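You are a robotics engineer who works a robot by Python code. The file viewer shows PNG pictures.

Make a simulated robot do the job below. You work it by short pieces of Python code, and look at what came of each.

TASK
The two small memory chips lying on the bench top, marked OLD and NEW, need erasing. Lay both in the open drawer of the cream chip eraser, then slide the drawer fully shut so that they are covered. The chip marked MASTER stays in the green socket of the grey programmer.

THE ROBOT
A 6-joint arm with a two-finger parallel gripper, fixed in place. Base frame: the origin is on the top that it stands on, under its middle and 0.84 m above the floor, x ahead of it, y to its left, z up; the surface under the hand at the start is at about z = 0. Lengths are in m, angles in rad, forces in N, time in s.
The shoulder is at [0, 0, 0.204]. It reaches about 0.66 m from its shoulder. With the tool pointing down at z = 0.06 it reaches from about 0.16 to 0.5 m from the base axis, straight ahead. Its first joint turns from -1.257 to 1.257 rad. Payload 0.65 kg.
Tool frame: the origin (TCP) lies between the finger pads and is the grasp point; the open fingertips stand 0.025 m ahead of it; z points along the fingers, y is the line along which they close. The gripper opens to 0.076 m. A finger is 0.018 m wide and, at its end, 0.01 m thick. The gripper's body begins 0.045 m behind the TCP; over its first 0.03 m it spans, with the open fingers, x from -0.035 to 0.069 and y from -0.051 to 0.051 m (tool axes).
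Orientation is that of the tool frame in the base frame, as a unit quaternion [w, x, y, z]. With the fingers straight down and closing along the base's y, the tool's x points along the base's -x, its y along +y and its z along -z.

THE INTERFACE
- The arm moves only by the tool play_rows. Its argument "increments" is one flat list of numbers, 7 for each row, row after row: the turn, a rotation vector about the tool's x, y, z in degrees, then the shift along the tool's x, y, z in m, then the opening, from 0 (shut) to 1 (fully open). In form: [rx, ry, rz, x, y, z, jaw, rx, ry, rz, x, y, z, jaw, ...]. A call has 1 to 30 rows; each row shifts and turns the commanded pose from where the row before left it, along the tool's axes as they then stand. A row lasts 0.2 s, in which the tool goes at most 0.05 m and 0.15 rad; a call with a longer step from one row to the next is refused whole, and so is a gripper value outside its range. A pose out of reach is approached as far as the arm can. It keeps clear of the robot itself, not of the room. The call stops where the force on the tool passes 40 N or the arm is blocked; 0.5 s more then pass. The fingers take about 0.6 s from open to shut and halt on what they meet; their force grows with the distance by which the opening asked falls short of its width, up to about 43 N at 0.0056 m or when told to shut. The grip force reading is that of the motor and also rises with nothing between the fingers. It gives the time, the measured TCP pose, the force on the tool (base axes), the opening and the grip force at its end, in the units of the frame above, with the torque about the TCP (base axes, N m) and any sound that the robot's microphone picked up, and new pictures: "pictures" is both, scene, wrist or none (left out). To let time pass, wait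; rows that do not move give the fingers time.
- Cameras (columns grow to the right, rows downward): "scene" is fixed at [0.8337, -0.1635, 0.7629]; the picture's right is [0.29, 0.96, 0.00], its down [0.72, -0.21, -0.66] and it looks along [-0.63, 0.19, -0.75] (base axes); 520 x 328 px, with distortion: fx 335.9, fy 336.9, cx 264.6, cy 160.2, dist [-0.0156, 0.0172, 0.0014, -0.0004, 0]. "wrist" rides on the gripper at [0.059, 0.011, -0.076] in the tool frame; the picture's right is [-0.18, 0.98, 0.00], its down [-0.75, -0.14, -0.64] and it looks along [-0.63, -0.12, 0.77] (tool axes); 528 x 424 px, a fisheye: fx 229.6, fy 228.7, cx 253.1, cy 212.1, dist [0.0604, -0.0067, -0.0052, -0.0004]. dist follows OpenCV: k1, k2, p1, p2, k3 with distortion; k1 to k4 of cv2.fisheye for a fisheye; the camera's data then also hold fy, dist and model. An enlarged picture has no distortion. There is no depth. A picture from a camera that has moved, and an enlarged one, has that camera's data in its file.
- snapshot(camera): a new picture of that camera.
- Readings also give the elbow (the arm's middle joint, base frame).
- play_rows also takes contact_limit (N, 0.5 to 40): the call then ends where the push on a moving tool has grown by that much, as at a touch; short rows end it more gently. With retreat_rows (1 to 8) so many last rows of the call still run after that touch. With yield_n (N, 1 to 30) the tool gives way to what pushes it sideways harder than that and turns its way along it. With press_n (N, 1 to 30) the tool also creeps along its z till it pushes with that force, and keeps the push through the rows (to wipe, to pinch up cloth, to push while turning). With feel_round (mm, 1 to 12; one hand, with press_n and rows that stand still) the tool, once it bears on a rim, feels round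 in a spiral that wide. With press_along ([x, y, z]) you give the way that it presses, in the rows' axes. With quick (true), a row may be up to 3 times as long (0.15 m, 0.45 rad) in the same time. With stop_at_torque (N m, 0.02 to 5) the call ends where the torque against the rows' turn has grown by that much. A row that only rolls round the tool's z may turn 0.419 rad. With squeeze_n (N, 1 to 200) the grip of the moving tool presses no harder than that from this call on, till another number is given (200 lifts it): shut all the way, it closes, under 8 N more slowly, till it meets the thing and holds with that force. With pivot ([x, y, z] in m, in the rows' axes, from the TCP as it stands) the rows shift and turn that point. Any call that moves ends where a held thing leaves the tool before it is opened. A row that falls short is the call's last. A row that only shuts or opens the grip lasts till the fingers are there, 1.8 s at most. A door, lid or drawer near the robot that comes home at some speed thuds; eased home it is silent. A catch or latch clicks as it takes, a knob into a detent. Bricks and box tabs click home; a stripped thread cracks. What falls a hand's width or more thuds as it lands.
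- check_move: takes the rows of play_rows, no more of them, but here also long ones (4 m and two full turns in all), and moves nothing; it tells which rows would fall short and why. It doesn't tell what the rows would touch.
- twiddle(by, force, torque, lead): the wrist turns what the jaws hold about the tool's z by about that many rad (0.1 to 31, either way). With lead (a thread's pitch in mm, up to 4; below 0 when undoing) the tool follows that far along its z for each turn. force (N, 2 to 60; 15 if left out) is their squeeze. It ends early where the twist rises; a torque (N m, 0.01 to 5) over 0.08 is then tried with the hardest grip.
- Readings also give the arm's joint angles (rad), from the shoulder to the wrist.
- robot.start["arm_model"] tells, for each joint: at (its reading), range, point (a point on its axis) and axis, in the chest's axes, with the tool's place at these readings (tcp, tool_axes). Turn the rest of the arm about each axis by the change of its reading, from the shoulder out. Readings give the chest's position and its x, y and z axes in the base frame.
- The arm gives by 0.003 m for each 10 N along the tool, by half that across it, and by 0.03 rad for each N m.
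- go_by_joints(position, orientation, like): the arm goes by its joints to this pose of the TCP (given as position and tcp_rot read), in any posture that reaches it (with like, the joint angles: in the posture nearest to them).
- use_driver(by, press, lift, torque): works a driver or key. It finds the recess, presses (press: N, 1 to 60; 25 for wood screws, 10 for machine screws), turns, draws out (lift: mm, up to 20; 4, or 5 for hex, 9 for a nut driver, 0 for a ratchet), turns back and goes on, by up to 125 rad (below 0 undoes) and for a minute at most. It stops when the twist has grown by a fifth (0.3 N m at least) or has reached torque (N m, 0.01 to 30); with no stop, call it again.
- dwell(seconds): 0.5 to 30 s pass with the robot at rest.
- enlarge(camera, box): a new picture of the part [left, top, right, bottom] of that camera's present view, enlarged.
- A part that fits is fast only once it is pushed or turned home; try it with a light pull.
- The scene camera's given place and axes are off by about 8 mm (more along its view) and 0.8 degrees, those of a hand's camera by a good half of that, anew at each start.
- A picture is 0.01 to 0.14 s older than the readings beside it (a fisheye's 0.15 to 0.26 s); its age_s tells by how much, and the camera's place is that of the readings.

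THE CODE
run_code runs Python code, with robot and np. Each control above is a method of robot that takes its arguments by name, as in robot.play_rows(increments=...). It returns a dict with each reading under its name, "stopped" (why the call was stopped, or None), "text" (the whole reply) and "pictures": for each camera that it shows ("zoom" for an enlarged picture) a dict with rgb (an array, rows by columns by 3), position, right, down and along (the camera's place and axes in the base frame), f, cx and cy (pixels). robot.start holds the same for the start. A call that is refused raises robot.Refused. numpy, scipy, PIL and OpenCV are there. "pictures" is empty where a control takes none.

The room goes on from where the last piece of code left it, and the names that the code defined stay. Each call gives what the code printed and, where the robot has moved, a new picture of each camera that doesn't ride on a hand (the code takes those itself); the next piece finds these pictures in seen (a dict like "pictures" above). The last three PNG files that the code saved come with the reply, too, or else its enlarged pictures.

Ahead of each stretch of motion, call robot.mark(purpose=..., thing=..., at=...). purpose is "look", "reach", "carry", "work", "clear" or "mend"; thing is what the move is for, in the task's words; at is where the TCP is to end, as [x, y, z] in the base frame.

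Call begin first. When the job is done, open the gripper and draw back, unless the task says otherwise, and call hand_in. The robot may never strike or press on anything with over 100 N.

Request:
begin()

```text
The code runs in /workdir/runs/start0.
time_s: 0.0
position: [0.2471, 0.0998, 0.3183]
tcp_rot: [0.0, 0.0, 1.0, 0.001]
ft_force: [0.2, 0.9, -0.4]
moment: [0.0, 0.02, 0.02]
width: 0.0759
finger_force: 0.0
joint angles: [-0.384, -0.089, 0.0, 1.155, 0.002, 1.569, 0.382]
elbow: [-0.0164, -0.0071, 0.4025]
chest position: [-0.0, -0.0002, 0.2045]
chest axes: [[1.0, -0.0004, 0.0], [0.0004, 1.0, 0.0], [0.0, 0.0, 1.0]]
at 0 s; pictures: scene
```

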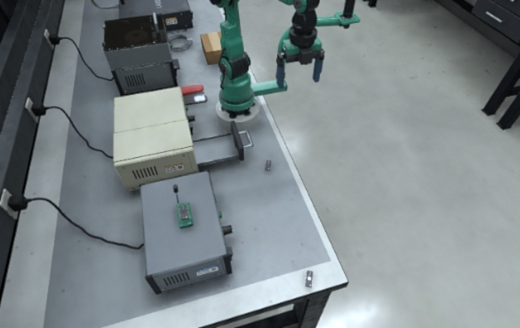

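```python
import numpy as np, cv2
from PIL import Image
print(robot.start.keys())
print(robot.start['arm_model'])
for k,v in robot.start['pictures'].items():
    print(k,{a:b for a,b in v.items() if a!='rgb'})
def save(p,name,s=1):
    im=Image.fromarray(p['rgb'])
    if s!=1: im=im.resize((int(im.width*s),int(im.height*s)),Image.LANCZOS)
    im.save(name)
w0=robot.snapshot(camera='wrist')['pictures']['wrist']
save(w0,'w0.png',2)
print({a:b for a,b in w0.items() if a!='rgb'})
z1=robot.enlarge(camera='scene',box=[180,105,290,185])['pictures']['zoom']
print({a:b for a,b in z1.items() if a!='rgb'}, z1['rgb'].shape)
save(z1,'z1.png')
save(robot.start['pictures']['scene'],'s0.png',2.5)
```

```text
dict_keys(['stopped', 'text', 'time_s', 'position', 'tcp_rot', 'ft_force', 'moment', 'width', 'finger_force', 'joint angles', 'elbow', 'chest position', 'chest axes', 'pictures', 'arm_model'])
{'at': [-0.3831, -0.08901, 0.0, 1.15628, 0.00105, 1.56957, 0.38293], 'range': [[-1.20428, 1.20428], [-0.90757, 1.46608], [0.0, 0.0], [0.48869, 2.9147], [-2.86234, 2.86234], [-2.00713, 2.00713], [-3.00197, 3.00197]], 'point': [[0.0, 0.0, -0.104], [0.0, 0.0, 0.0], [-0.0049, -0.002, 0.0598], [-0.0165, -0.0066, 0.1992], [0.1533, 0.0618, 0.2798], [0.2461, 0.0992, 0.2798], [0.2461, 0.0993, 0.2208]], 'axis': [[0.0, 0.0, -1.0], [0.0, 0.0, 0.0], [0.0, 0.0, 0.0], [0.0, 0.0, 0.0], [0.9275, 0.3738, 0.0], [-0.3738, 0.9275, 0.001], [0.0008, 0.0014, -1.0]], 'slides': [False, False, False, False, False, False, False], 'tcp': [0.2462, 0.0994, 0.1138], 'tool_axes': [[-1.0, -0.0003, -0.0008], [-0.0002, 1.0, 0.0014], [0.0008, 0.0014, -1.0]]}
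scene {'position': array([ 0.8337, -0.1635,  0.7629]), 'right': array([0.2856, 0.9584, 0.    ]), 'down': array([ 0.7196, -0.2144, -0.6605]), 'along': array([-0.633 ,  0.1886, -0.7509]), 'f': 335.9, 'cx': 264.6, 'cy': 160.2, 'fy': 336.9, 'dist': array([-0.0156,  0.0172,  0.0014, -0.0004,  0.    ]), 'model': 'radial', 'age_s': 0.086}
wrist {'position': array([0.1876, 0.1097, 0.3944]), 'right': array([0.1831, 0.9831, 0.002 ]), 'down': array([ 0.7516, -0.1412,  0.6442]), 'along': array([ 0.6336, -0.1165, -0.7648]), 'f': 229.6, 'cx': 253.1, 'cy': 212.1, 'fy': 228.7, 'dist': array([ 0.0604, -0.0067, -0.0052, -0.0004]), 'model': 'fisheye', 'age_s': 0.201}
{'position': array([0.1876, 0.1097, 0.3944]), 'right': array([0.1831, 0.9831, 0.002 ]), 'down': array([ 0.7516, -0.1412,  0.6442]), 'along': array([ 0.6336, -0.1165, -0.7648]), 'f': 229.6, 'cx': 253.1, 'cy': 212.1, 'fy': 228.7, 'dist': array([ 0.0604, -0.0067, -0.0052, -0.0004]), 'model': 'fisheye', 'age_s': 0.201}
{'position': array([ 0.8337, -0.1635,  0.7629]), 'right': array([0.2856, 0.9584, 0.    ]), 'down': array([ 0.7196, -0.2144, -0.6605]), 'along': array([-0.633 ,  0.1886, -0.7509]), 'f': 1376.0, 'cx': 381.4, 'cy': 225.9, 'age_s': 0.086} (327, 520, 3)
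at 0 s; pictures: w0.png, z1.png, s0.png
```

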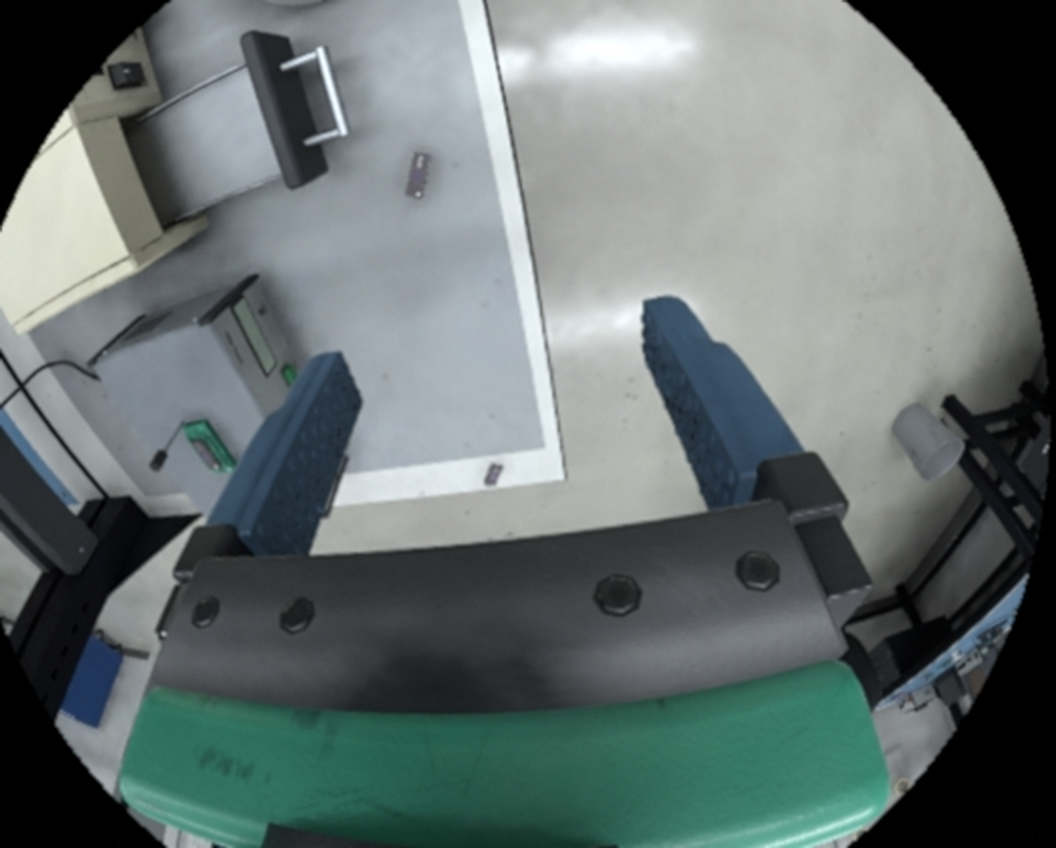

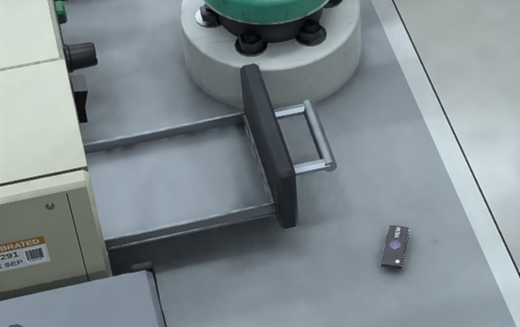

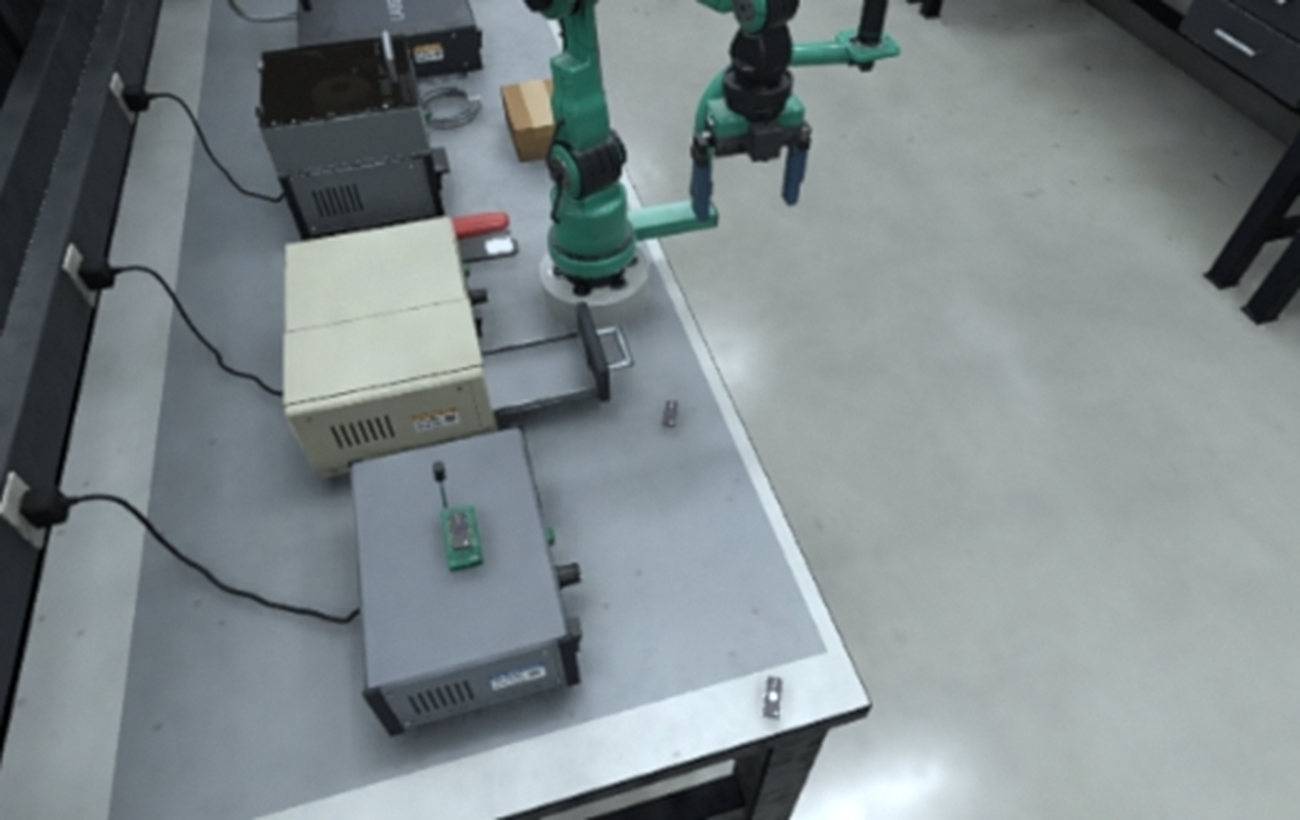

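```python
def zoom(cam,c,w,name=None,s=2):
    asp=328/520 if cam=='scene' else 424/528
    box=[c[0]-w/2,c[1]-w*asp/2,c[0]+w/2,c[1]+w*asp/2]
    p=robot.enlarge(camera=cam,box=[int(round(b)) for b in box])['pictures']['zoom']
    if name: save(p,name,s)
    return p
za=zoom('scene',(268,165),60,'za.png')
zb=zoom('scene',(309,278),60,'zb.png')
zc=zoom('scene',(184,213),60,'zc.png')
for p in (za,zb,zc): print({a:b for a,b in p.items() if a!='rgb'},p['rgb'].shape)
```

```text
{'position': array([ 0.8337, -0.1635,  0.7629]), 'right': array([0.2856, 0.9584, 0.    ]), 'down': array([ 0.7196, -0.2144, -0.6605]), 'along': array([-0.633 ,  0.1886, -0.7509]), 'f': 2905.6, 'cx': 230.5, 'cy': 122.4, 'age_s': 0.086} (327, 520, 3)
{'position': array([ 0.8337, -0.1635,  0.7629]), 'right': array([0.2856, 0.9584, 0.    ]), 'down': array([ 0.7196, -0.2144, -0.6605]), 'along': array([-0.633 ,  0.1886, -0.7509]), 'f': 2899.2, 'cx': -124.0, 'cy': -850.8, 'age_s': 0.086} (327, 520, 3)
{'position': array([ 0.8337, -0.1635,  0.7629]), 'right': array([0.2856, 0.9584, 0.    ]), 'down': array([ 0.7196, -0.2144, -0.6605]), 'along': array([-0.633 ,  0.1886, -0.7509]), 'f': 2899.2, 'cx': 956.2, 'cy': -291.1, 'age_s': 0.086} (327, 520, 3)
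at 0 s; pictures: za.png, zb.png, zc.png
```

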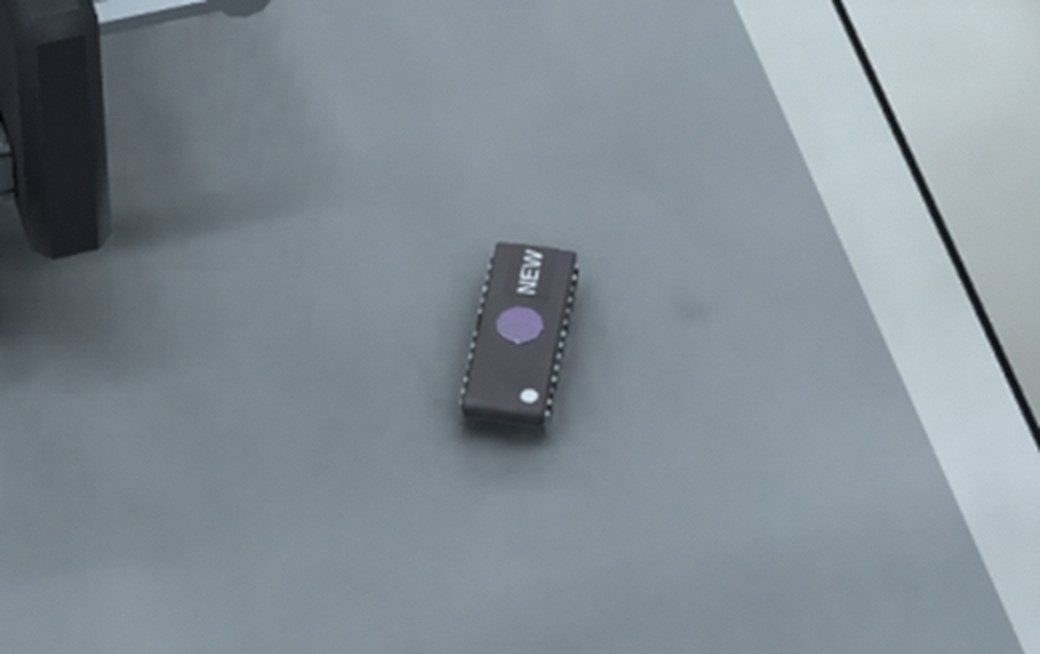

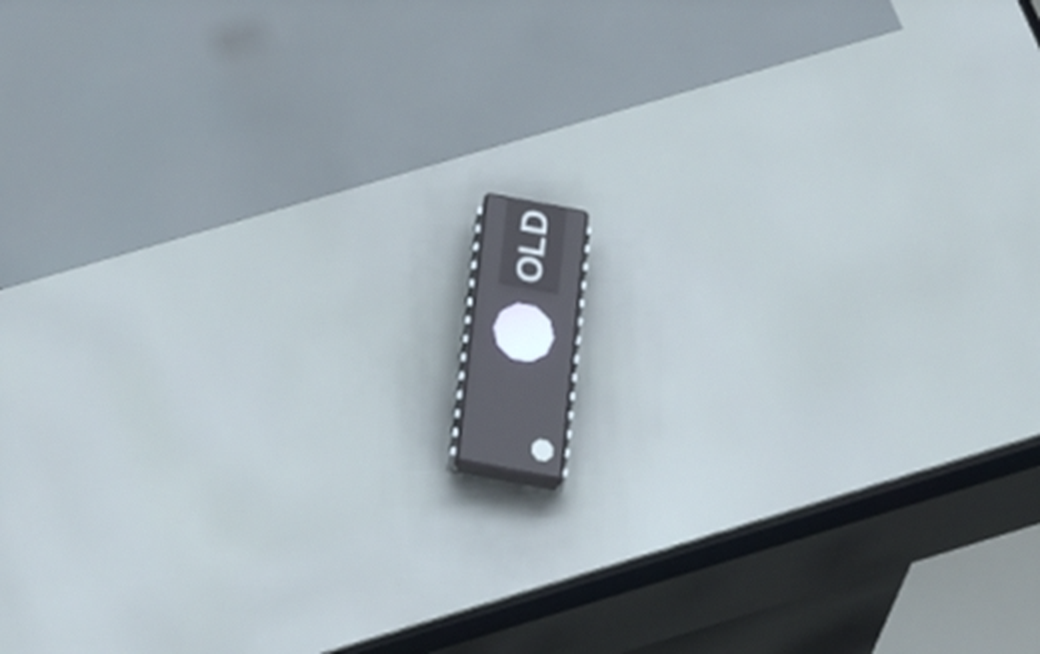

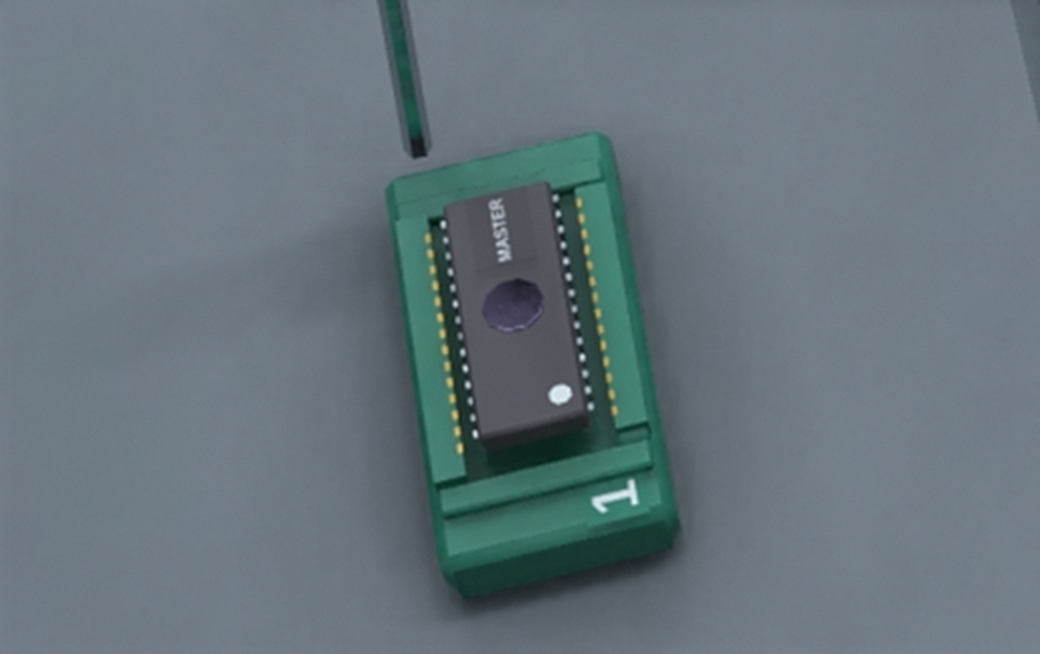

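```python
wa=zoom('wrist',(209,88),70,'wa.png')
wb=zoom('wrist',(247,237),70,'wb.png')
wd=zoom('wrist',(120,62),140,'wd.png')
for p in (wa,wb,wd): print({a:b for a,b in p.items() if a!='rgb'},p['rgb'].shape)
```

```text
{'position': array([0.1876, 0.1097, 0.3944]), 'right': array([0.1831, 0.9831, 0.002 ]), 'down': array([ 0.7516, -0.1412,  0.6442]), 'along': array([ 0.6336, -0.1165, -0.7648]), 'f': 1435.6, 'cx': 587.9, 'cy': 1148.6, 'age_s': 0.201} (528, 528, 3)
{'position': array([0.1876, 0.1097, 0.3944]), 'right': array([0.1831, 0.9831, 0.002 ]), 'down': array([ 0.7516, -0.1412,  0.6442]), 'along': array([ 0.6336, -0.1165, -0.7648]), 'f': 1695.1, 'cx': 310.6, 'cy': 74.8, 'age_s': 0.201} (528, 528, 3)
{'position': array([0.1876, 0.1097, 0.3944]), 'right': array([0.1831, 0.9831, 0.002 ]), 'down': array([ 0.7516, -0.1412,  0.6442]), 'along': array([ 0.6336, -0.1165, -0.7648]), 'f': 285.4, 'cx': 612.0, 'cy': 612.0, 'age_s': 0.201} (528, 528, 3)
at 0 s; pictures: wa.png, wb.png, wd.png
```

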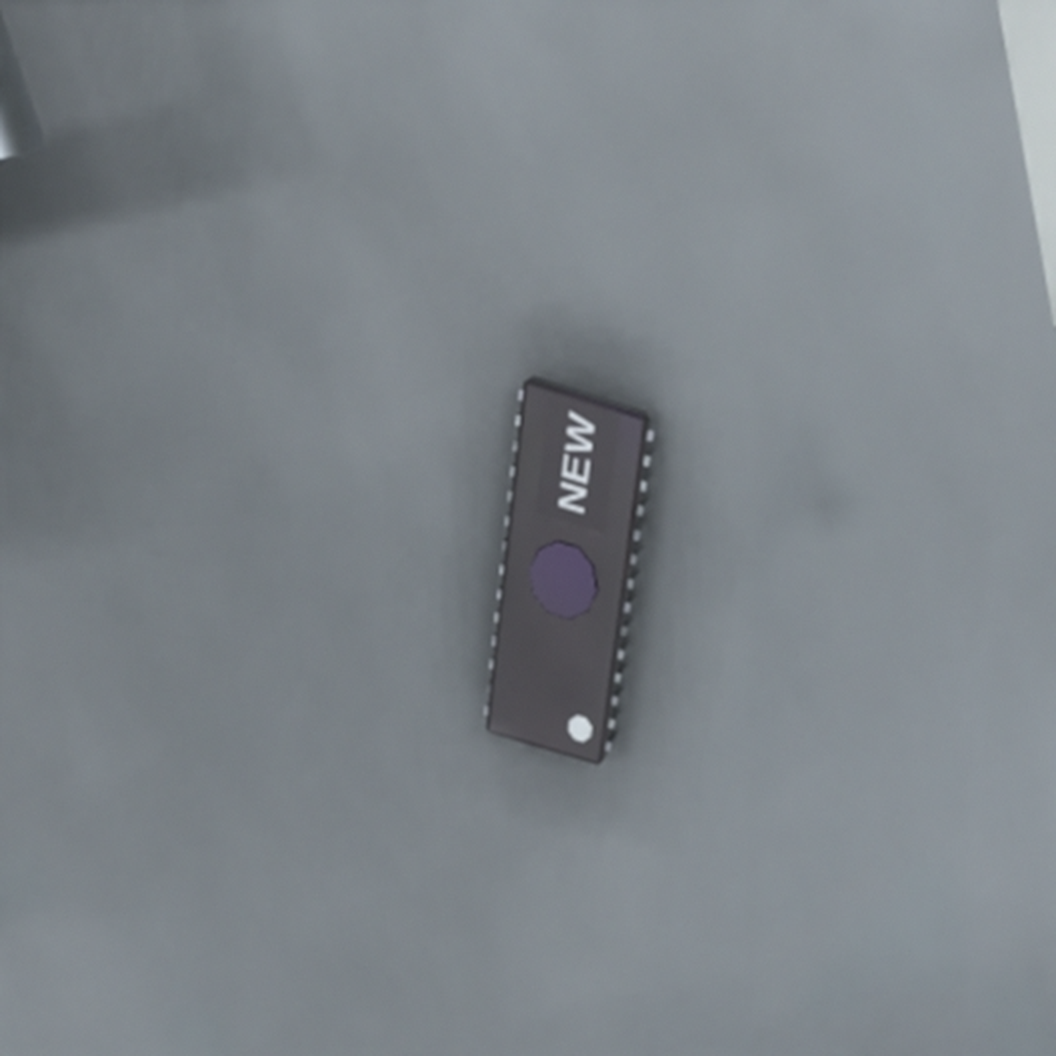

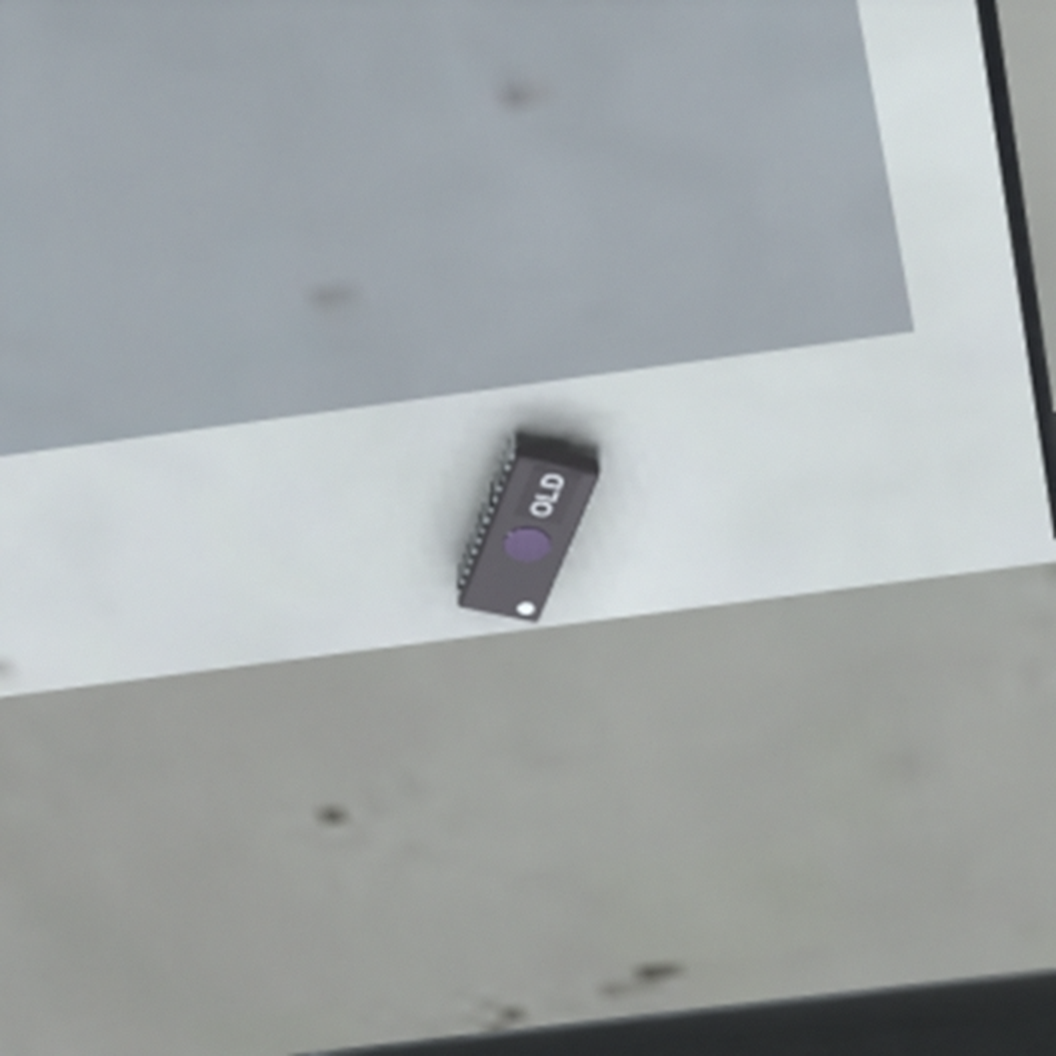

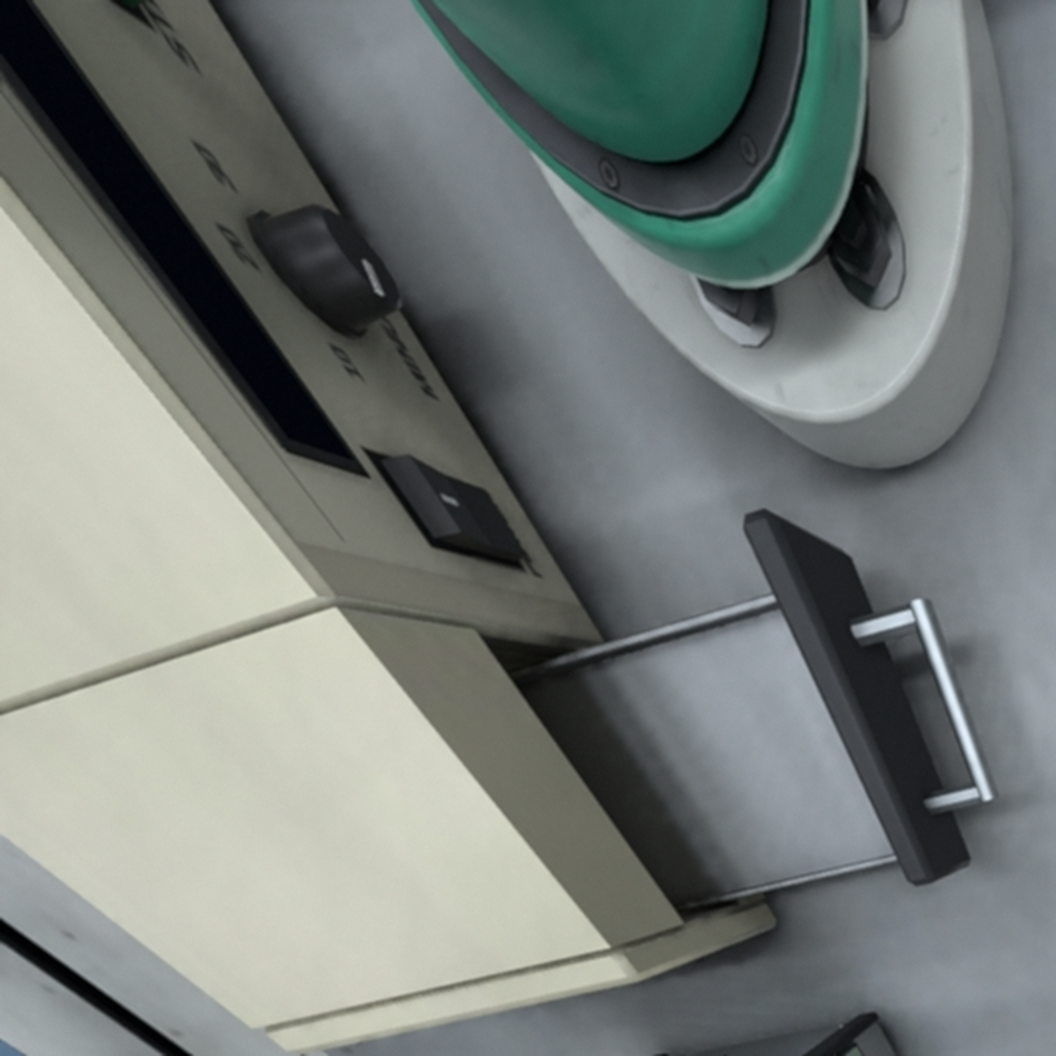

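```python
def ray(p,u,v,s=1):
    u=(u+0.5)/s-0.5; v=(v+0.5)/s-0.5
    f=p['f']; fy=p.get('fy',f)
    K=np.array([[f,0,p['cx']],[0,fy,p['cy']],[0,0,1.]])
    if p.get('model')=='fisheye':
        x,y=cv2.fisheye.undistortPoints(np.array([[[u,v]]],float),K,np.array(p['dist'],float))[0,0]
    elif p.get('model')=='radial':
        x,y=cv2.undistortPoints(np.array([[[u,v]]],float),K,np.array(p['dist'],float))[0,0]
    else:
        x,y=(u-p['cx'])/f,(v-p['cy'])/fy
    d=x*np.array(p['right'])+y*np.array(p['down'])+np.array(p['along'])
    return np.array(p['position']),d/np.linalg.norm(d)
def onz(p,u,v,z,s=1):
    o,d=ray(p,u,v,s); return o+d*(z-o[2])/d[2]
def tri(*rays):
    A=np.zeros((3,3));b=np.zeros(3)
    for o,d in rays:
        M=np.eye(3)-np.outer(d,d);A+=M;b+=M@o
    x=np.linalg.solve(A,b)
    return x,[round(float(np.linalg.norm(np.cross(x-o,d))),4) for o,d in rays]
np.set_printoptions(precision=4,suppress=True)
print('NEW win',tri(ray(za,519,325,2),ray(wa,564,580,2)))
print('NEW dot',tri(ray(za,529,396,2),ray(wa,580,728,2)))
print('OLD win',tri(ray(zb,523,332,2),ray(wb,527,544,2)))
print('OLD dot',tri(ray(zb,542,450,2),ray(wb,525,608,2)))
print('mat corner',tri(ray(zb,902,28,2),ray(wb,913,331,2)))
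print('spot',tri(ray(za,690,312,2),ray(wa,826,503,2)))
for nm,p,pts in [('za',za,[(497,241),(577,251),(545,418),(463,406)]),('wa',wa,[(527,383),(647,419),(602,765),(488,729)]),('zb',zb,[(486,192),(589,211),(561,480),(457,459)]),('wb',wb,[(516,448),(599,472),(537,622),(458,603)])]:
    c=np.array([onz(p,u,v,0.008,2) for u,v in pts]); print(nm,c,c.mean(0))
    ax=(c[2]+c[3]-c[0]-c[1])/2; print(' L',np.linalg.norm(ax),'ang',np.degrees(np.arctan2(ax[1],ax[0])),'W',np.linalg.norm((c[1]+c[2]-c[0]-c[3])/2))
zd=zoom('scene',(222,146),76,'zd.png')
wd2=zoom('wrist',(145,55),80,'wd2.png')
zh=zoom('scene',(295,55),170,'zh.png')
```

```text
NEW win (array([0.2328, 0.029 , 0.0245]), [0.0033, 0.0033])
NEW dot (array([0.2475, 0.0261, 0.0239]), [0.0032, 0.0032])
OLD win (array([0.5751, 0.0207, 0.0199]), [0.0022, 0.0022])
OLD dot (array([0.5902, 0.0173, 0.0197]), [0.0021, 0.0021])
mat corner (array([0.5475, 0.0874, 0.0123]), [0.0017, 0.0017])
spot (array([0.2321, 0.0591, 0.0174]), [0.003, 0.003])
za [[0.1981 0.0323 0.008 ]
 [0.2043 0.0449 0.008 ]
 [0.2385 0.0285 0.008 ]
 [0.232  0.016  0.008 ]] [0.2182 0.0304 0.008 ]
 L 0.037763712234127736 ang -25.563717034961208 W 0.014040553647438
wa [[0.217  0.0306 0.008 ]
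 [0.2228 0.0428 0.008 ]
 [0.2558 0.0269 0.008 ]
 [0.2495 0.0146 0.008 ]] [0.2363 0.0287 0.008 ]
 L 0.03645502125985193 ang -26.01014457037277 W 0.013666381414818124
zb [[0.551  0.0238 0.008 ]
 [0.5574 0.0361 0.008 ]
 [0.5901 0.019  0.008 ]
 [0.5837 0.007  0.008 ]] [0.5706 0.0215 0.008 ]
 L 0.03678974264314867 ang -27.477749028509862 W 0.013742558252029604
wb [[0.5662 0.0227 0.008 ]
 [0.5741 0.0347 0.008 ]
 [0.6075 0.0177 0.008 ]
 [0.6004 0.0056 0.008 ]] [0.587  0.0202 0.008 ]
 L 0.03784078293173963 ang -26.733902048162104 W 0.01421961540705638
at 0 s; pictures: zd.png, wd2.png, zh.png
```

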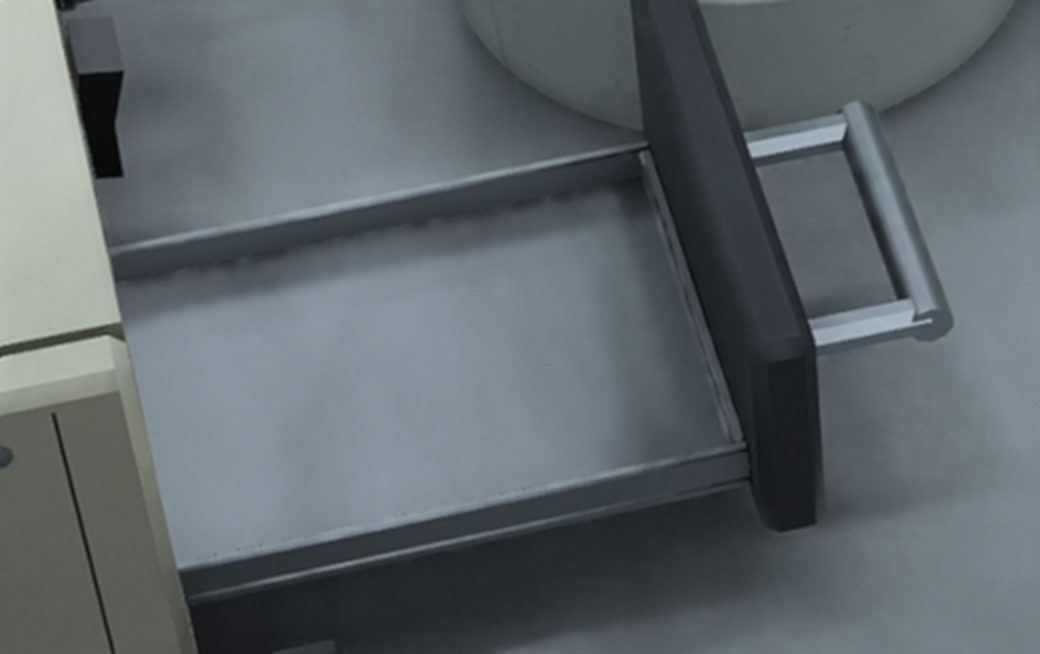

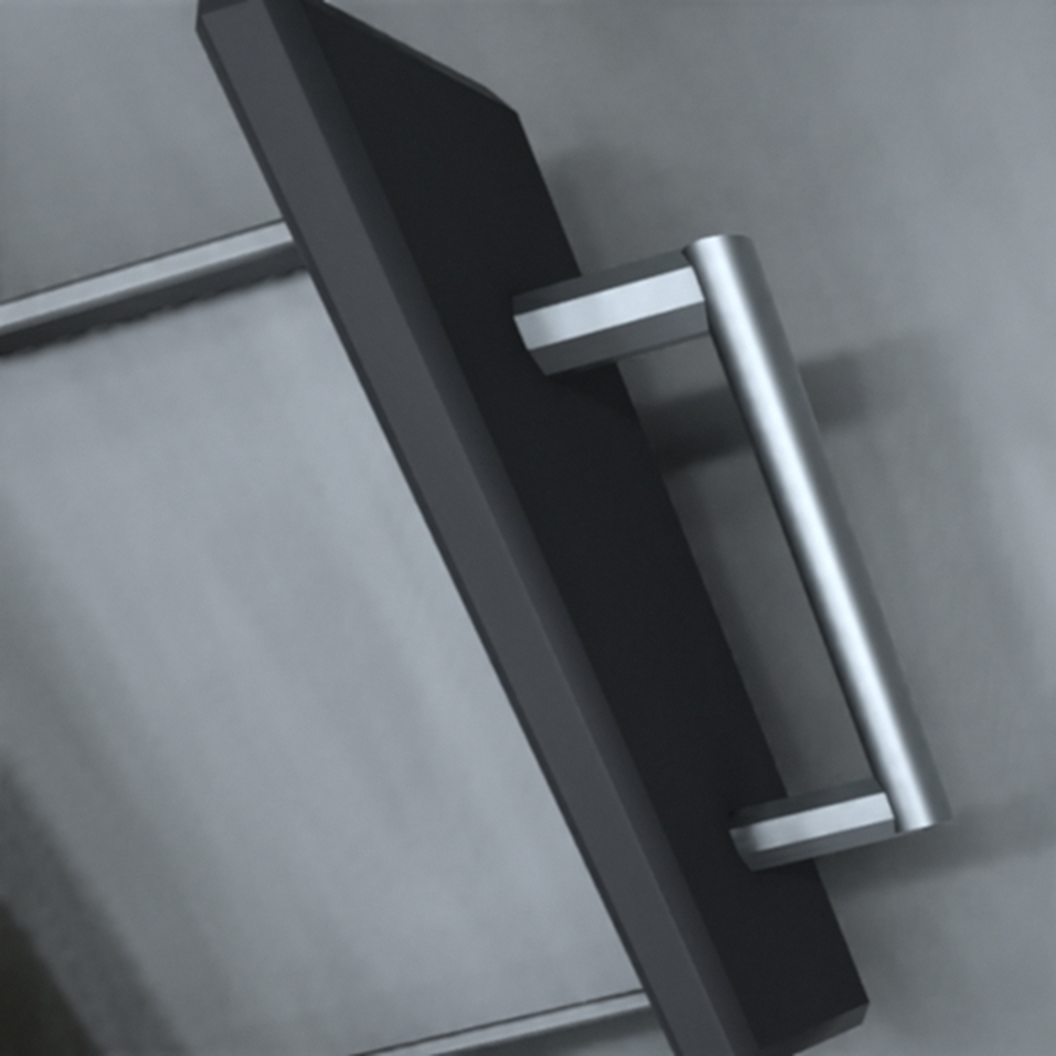

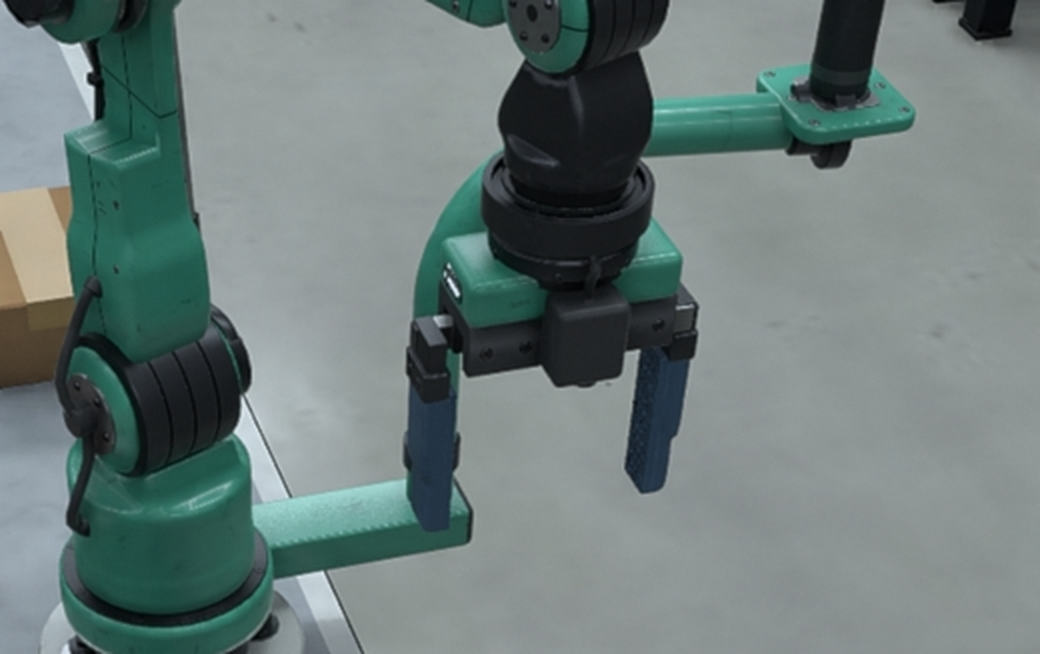

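```python
from scipy.spatial.transform import Rotation as Rot
def proj(p,X,s=1):
    X=np.atleast_2d(np.array(X,float))-np.array(p['position'])
    c=np.stack([X@np.array(p['right']),X@np.array(p['down']),X@np.array(p['along'])],1)
    f=p['f']; fy=p.get('fy',f)
    K=np.array([[f,0,p['cx']],[0,fy,p['cy']],[0,0,1.]])
    if p.get('model')=='fisheye':
        uv=cv2.fisheye.projectPoints(c[None],np.zeros(3),np.zeros(3),K,np.array(p['dist'],float))[0][0]
    elif p.get('model')=='radial':
        uv=cv2.projectPoints(c,np.zeros(3),np.zeros(3),K,np.array(p['dist'],float))[0][:,0]
    else:
        uv=np.stack([f*c[:,0]/c[:,2]+p['cx'],fy*c[:,1]/c[:,2]+p['cy']],1)
    return (uv+0.5)*s-0.5
def q2R(q): return Rot.from_quat([q[1],q[2],q[3],q[0]]).as_matrix()
P0=np.array(robot.start['position']);R0=q2R(robot.start['tcp_rot'])
def overlay(p,pts,name,s=2,col=(255,0,0)):
    im=np.array(Image.fromarray(p['rgb']).resize((int(p['rgb'].shape[1]*s),int(p['rgb'].shape[0]*s)),Image.LANCZOS))
    for u,v in proj(p,pts,s):
        if abs(u)<1e4 and abs(v)<1e4: cv2.circle(im,(int(round(u)),int(round(v))),3,col,-1)
    Image.fromarray(im).save(name)
tips=np.array([[sx*0.009,sy*(0.038+t),0.025] for sx in(-1,1) for sy in (-1,1) for t in (0,0.01)])
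fl=zoom('wrist',(165,195),70); fr=zoom('wrist',(335,168),70); fs=zoom('scene',(299,72),60)
for p,n in ((fl,'fl.png'),(fr,'fr.png'),(fs,'fs.png')):
    overlay(p,P0+tips@R0.T,n); print(proj(p,P0+tips@R0.T,2))
```

```text
[[ 937.7599  610.5594]
 [ 715.9652  644.7123]
 [2769.1596  328.5529]
 [3031.1824  288.2056]
 [ 771.3786  244.1723]
 [ 529.4933  285.4029]
 [2785.7769  -99.1928]
 [3076.5012 -148.7483]]
[[-1417.6716   986.8722]
 [-1637.1405  1020.667 ]
 [  394.5241   707.8228]
 [  653.7993   667.8986]
 [-1582.3082   624.327 ]
 [-1821.6571   665.1253]
 [  410.9671   284.5624]
 [  698.6429   235.5266]]
[[314.9708 675.616 ]
 [243.1741 689.1208]
 [849.2971 575.1098]
 [918.1471 562.1593]
 [270.9194 596.1608]
 [200.0777 609.2729]
 [798.3006 498.5475]
 [866.2765 485.9658]]
at 0 s; pictures: fl.png, fr.png, fs.png
```

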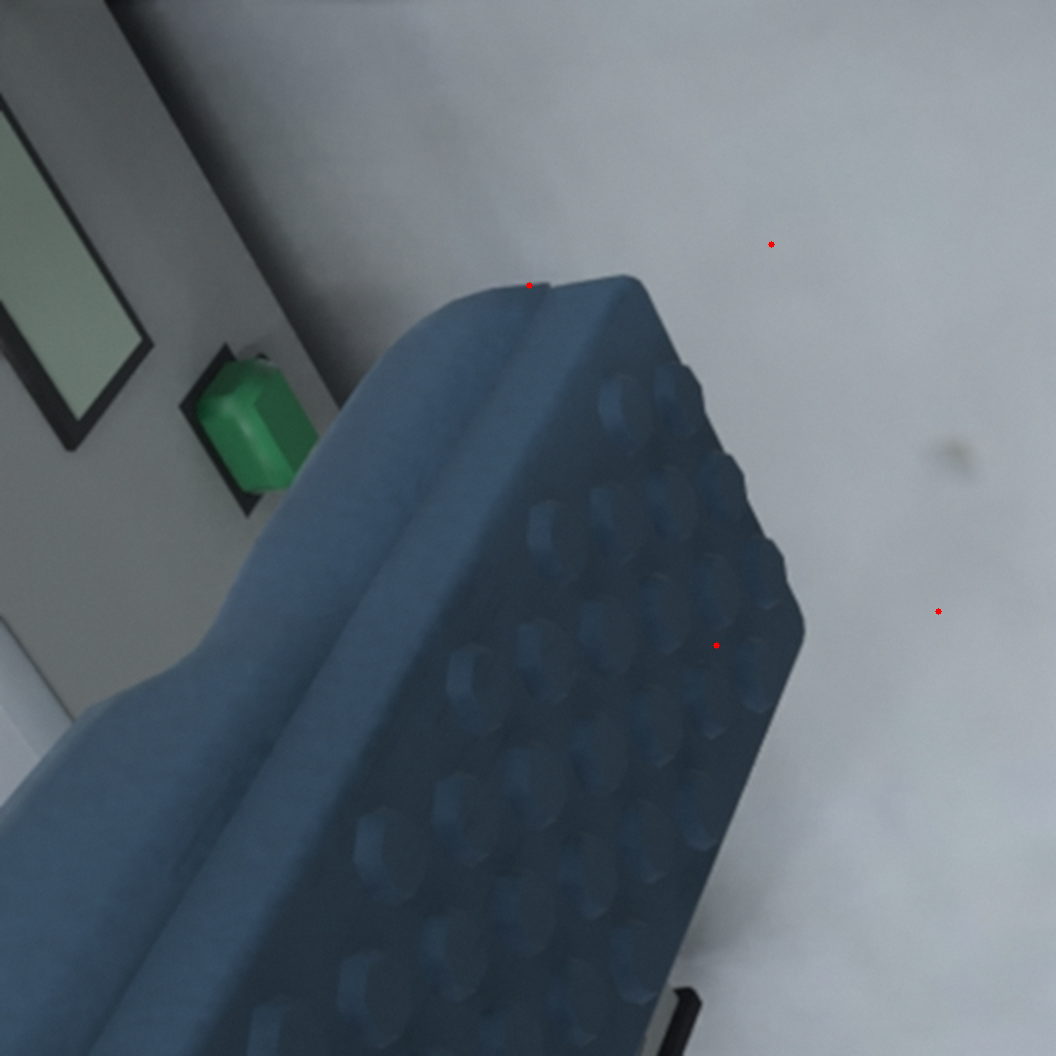

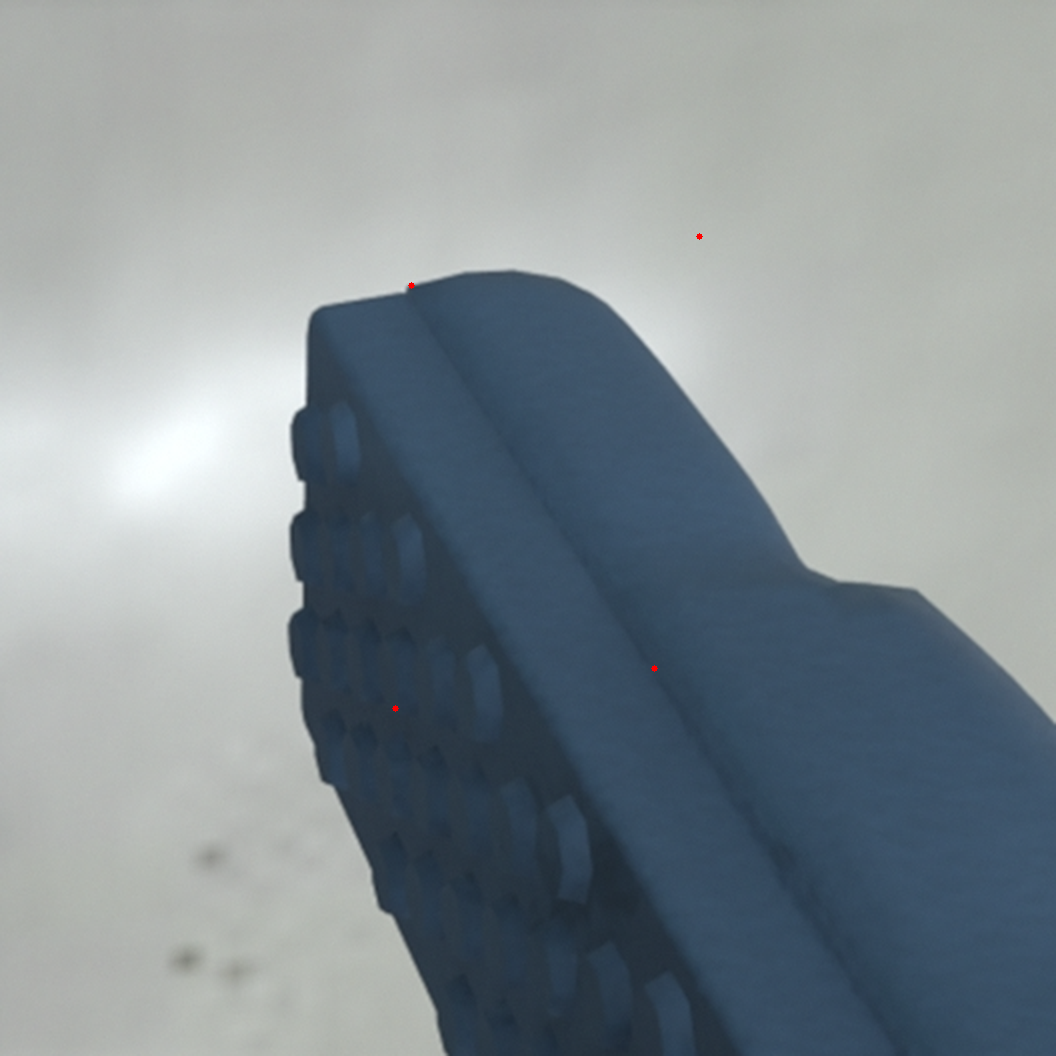

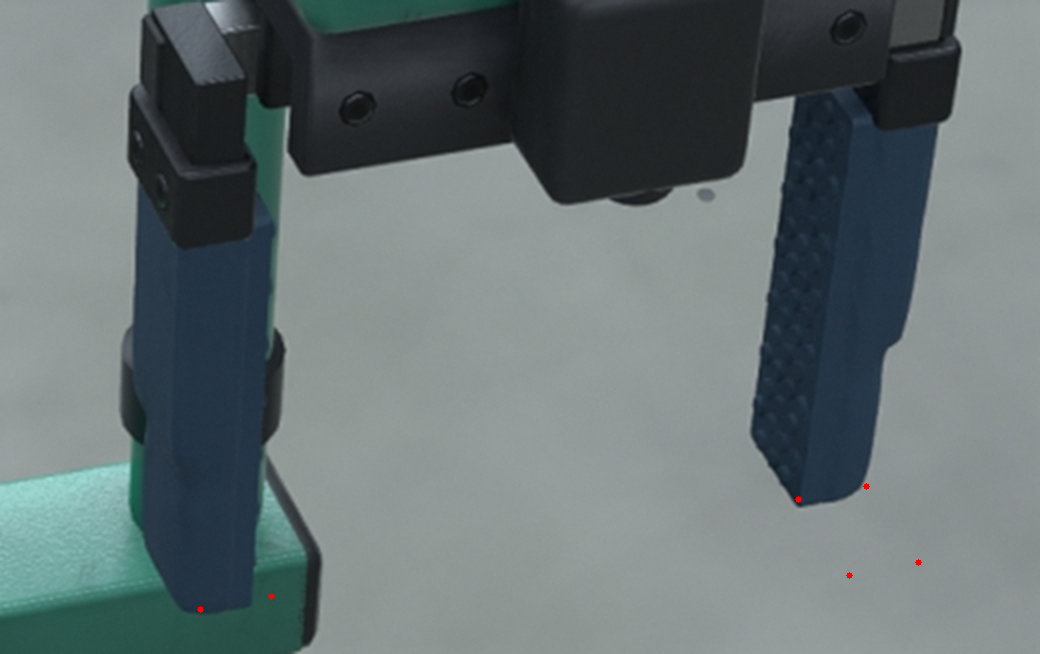

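```python
from scipy.optimize import least_squares
def tag(p,cam,P=None,R=None):
    p['cam']=cam; p['P']=P; p['R']=R; return p
for p in (za,zb,zc,zd,zh,fs,z1): tag(p,'scene')
for p in (w0,wa,wb,wd,wd2,fl,fr): tag(p,'wrist',P0,R0)
CAL=np.zeros(12)
def corr(p,c=None):
    c=CAL if c is None else c
    q=dict(p)
    if p['cam']=='scene':
        dR=Rot.from_rotvec(c[3:6]).as_matrix(); q['position']=np.array(p['position'])+c[:3]
    else:
        R=p['R']; dR=Rot.from_rotvec(R@c[9:12]).as_matrix(); q['position']=np.array(p['position'])+R@c[6:9]
    for k in('right','down','along'): q[k]=dR@np.array(p[k])
    return q
LM={
'Nwin':[(za,519,325),(wa,564,580)],'Ndot':[(za,529,396),(wa,580,728)],
'Owin':[(zb,523,332),(wb,527,544)],'Odot':[(zb,542,450),(wb,525,608)],
'mat':[(zb,902,28),(wb,913,331)],'spot':[(za,690,312),(wa,826,503)],'spot2':[(zb,236,37),(wb,330,296)],
'hEnd':[(zd,934,323),(wd2,922,818)],
}
ZP={'mat':(0.0005,0.001),'spot':(0.0005,0.001),'spot2':(0.0005,0.001)}
def T0(x,y,z): return P0+R0@np.array([x,y,z])
h=0.0383
KN=[(fl,636,272,T0(.009,-h,.025)),(fl,808,630,T0(-.009,-h,.025)),(fr,311,308,T0(.009,h,.025)),(fr,302,712,T0(-.009,h,.025)),
(fs,799,507,T0(-.009,h,.025)),(fs,751,434,T0(.009,h,.025)),(fs,252,606,T0(-.009,-h,.025))]
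def BA(verbose=True):
    global CAL,XL
    names=list(LM)
    x0=np.concatenate([CAL]+[tri(*[ray(corr(p),u,v,2) for p,u,v in LM[n]])[0] for n in names])
    def res(x):
        c=x[:12]; r=[c[:3]/0.008,c[3:6]/0.01,c[6:9]/0.004,c[9:12]/0.006]
        for i,n in enumerate(names):
            X=x[12+3*i:15+3*i]
            for p,u,v in LM[n]:
                o,d=ray(corr(p,c),u,v,2); D=np.linalg.norm(X-o)
                r.append(np.cross(X-o,d)/(0.0004 if p['cam']=='scene' else 0.0003+0.001*D))
            if n in ZP: r.append([(X[2]-ZP[n][0])/ZP[n][1]])
        for p,u,v,X in KN:
            o,d=ray(corr(p,c),u,v,2); r.append(np.cross(X-o,d)/(0.0007 if p['cam']=='scene' else 0.0004))
        return np.concatenate(r)
    s=least_squares(res,x0,x_scale=0.001)
    CAL=s.x[:12]; XL={n:s.x[12+3*i:15+3*i] for i,n in enumerate(names)}
    if verbose:
        print('cost',s.cost,'CAL',CAL)
        for n in names: print(n,XL[n],tri(*[ray(corr(p),u,v,2) for p,u,v in LM[n]])[1])
BA()
def T(*obs): return tri(*[ray(corr(p),u,v,2) for p,u,v in obs])
zd3=tag(zoom('scene',(232,140),66,'zd3.png'),'scene')
ze=tag(zoom('scene',(175,140),170,'ze.png'),'scene')
wd3=tag(zoom('wrist',(110,85),110,'wd3.png'),'wrist',P0,R0)
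```

```text
cost 5.364475066387862 CAL [ 0.0041  0.0032  0.0005  0.0031 -0.0114 -0.     -0.0014  0.0039  0.0014
 -0.0034  0.0045 -0.0011]
Nwin [0.2356 0.0343 0.0088] [0.0001, 0.0001]
Ndot [0.2508 0.0314 0.0087] [0.0, 0.0]
Owin [0.5839 0.0265 0.0087] [0.0, 0.0]
Odot [0.5991 0.0231 0.0085] [0.0, 0.0]
mat [0.5562 0.0945 0.0006] [0.0002, 0.0002]
spot [0.2347 0.0653 0.0007] [0.0, 0.0]
spot2 [0.5315 0.0056 0.0007] [0.0001, 0.0001]
hEnd [0.1863 0.0009 0.0503] [0.0001, 0.0001]
at 0 s; pictures: zd3.png, ze.png, wd3.png
```

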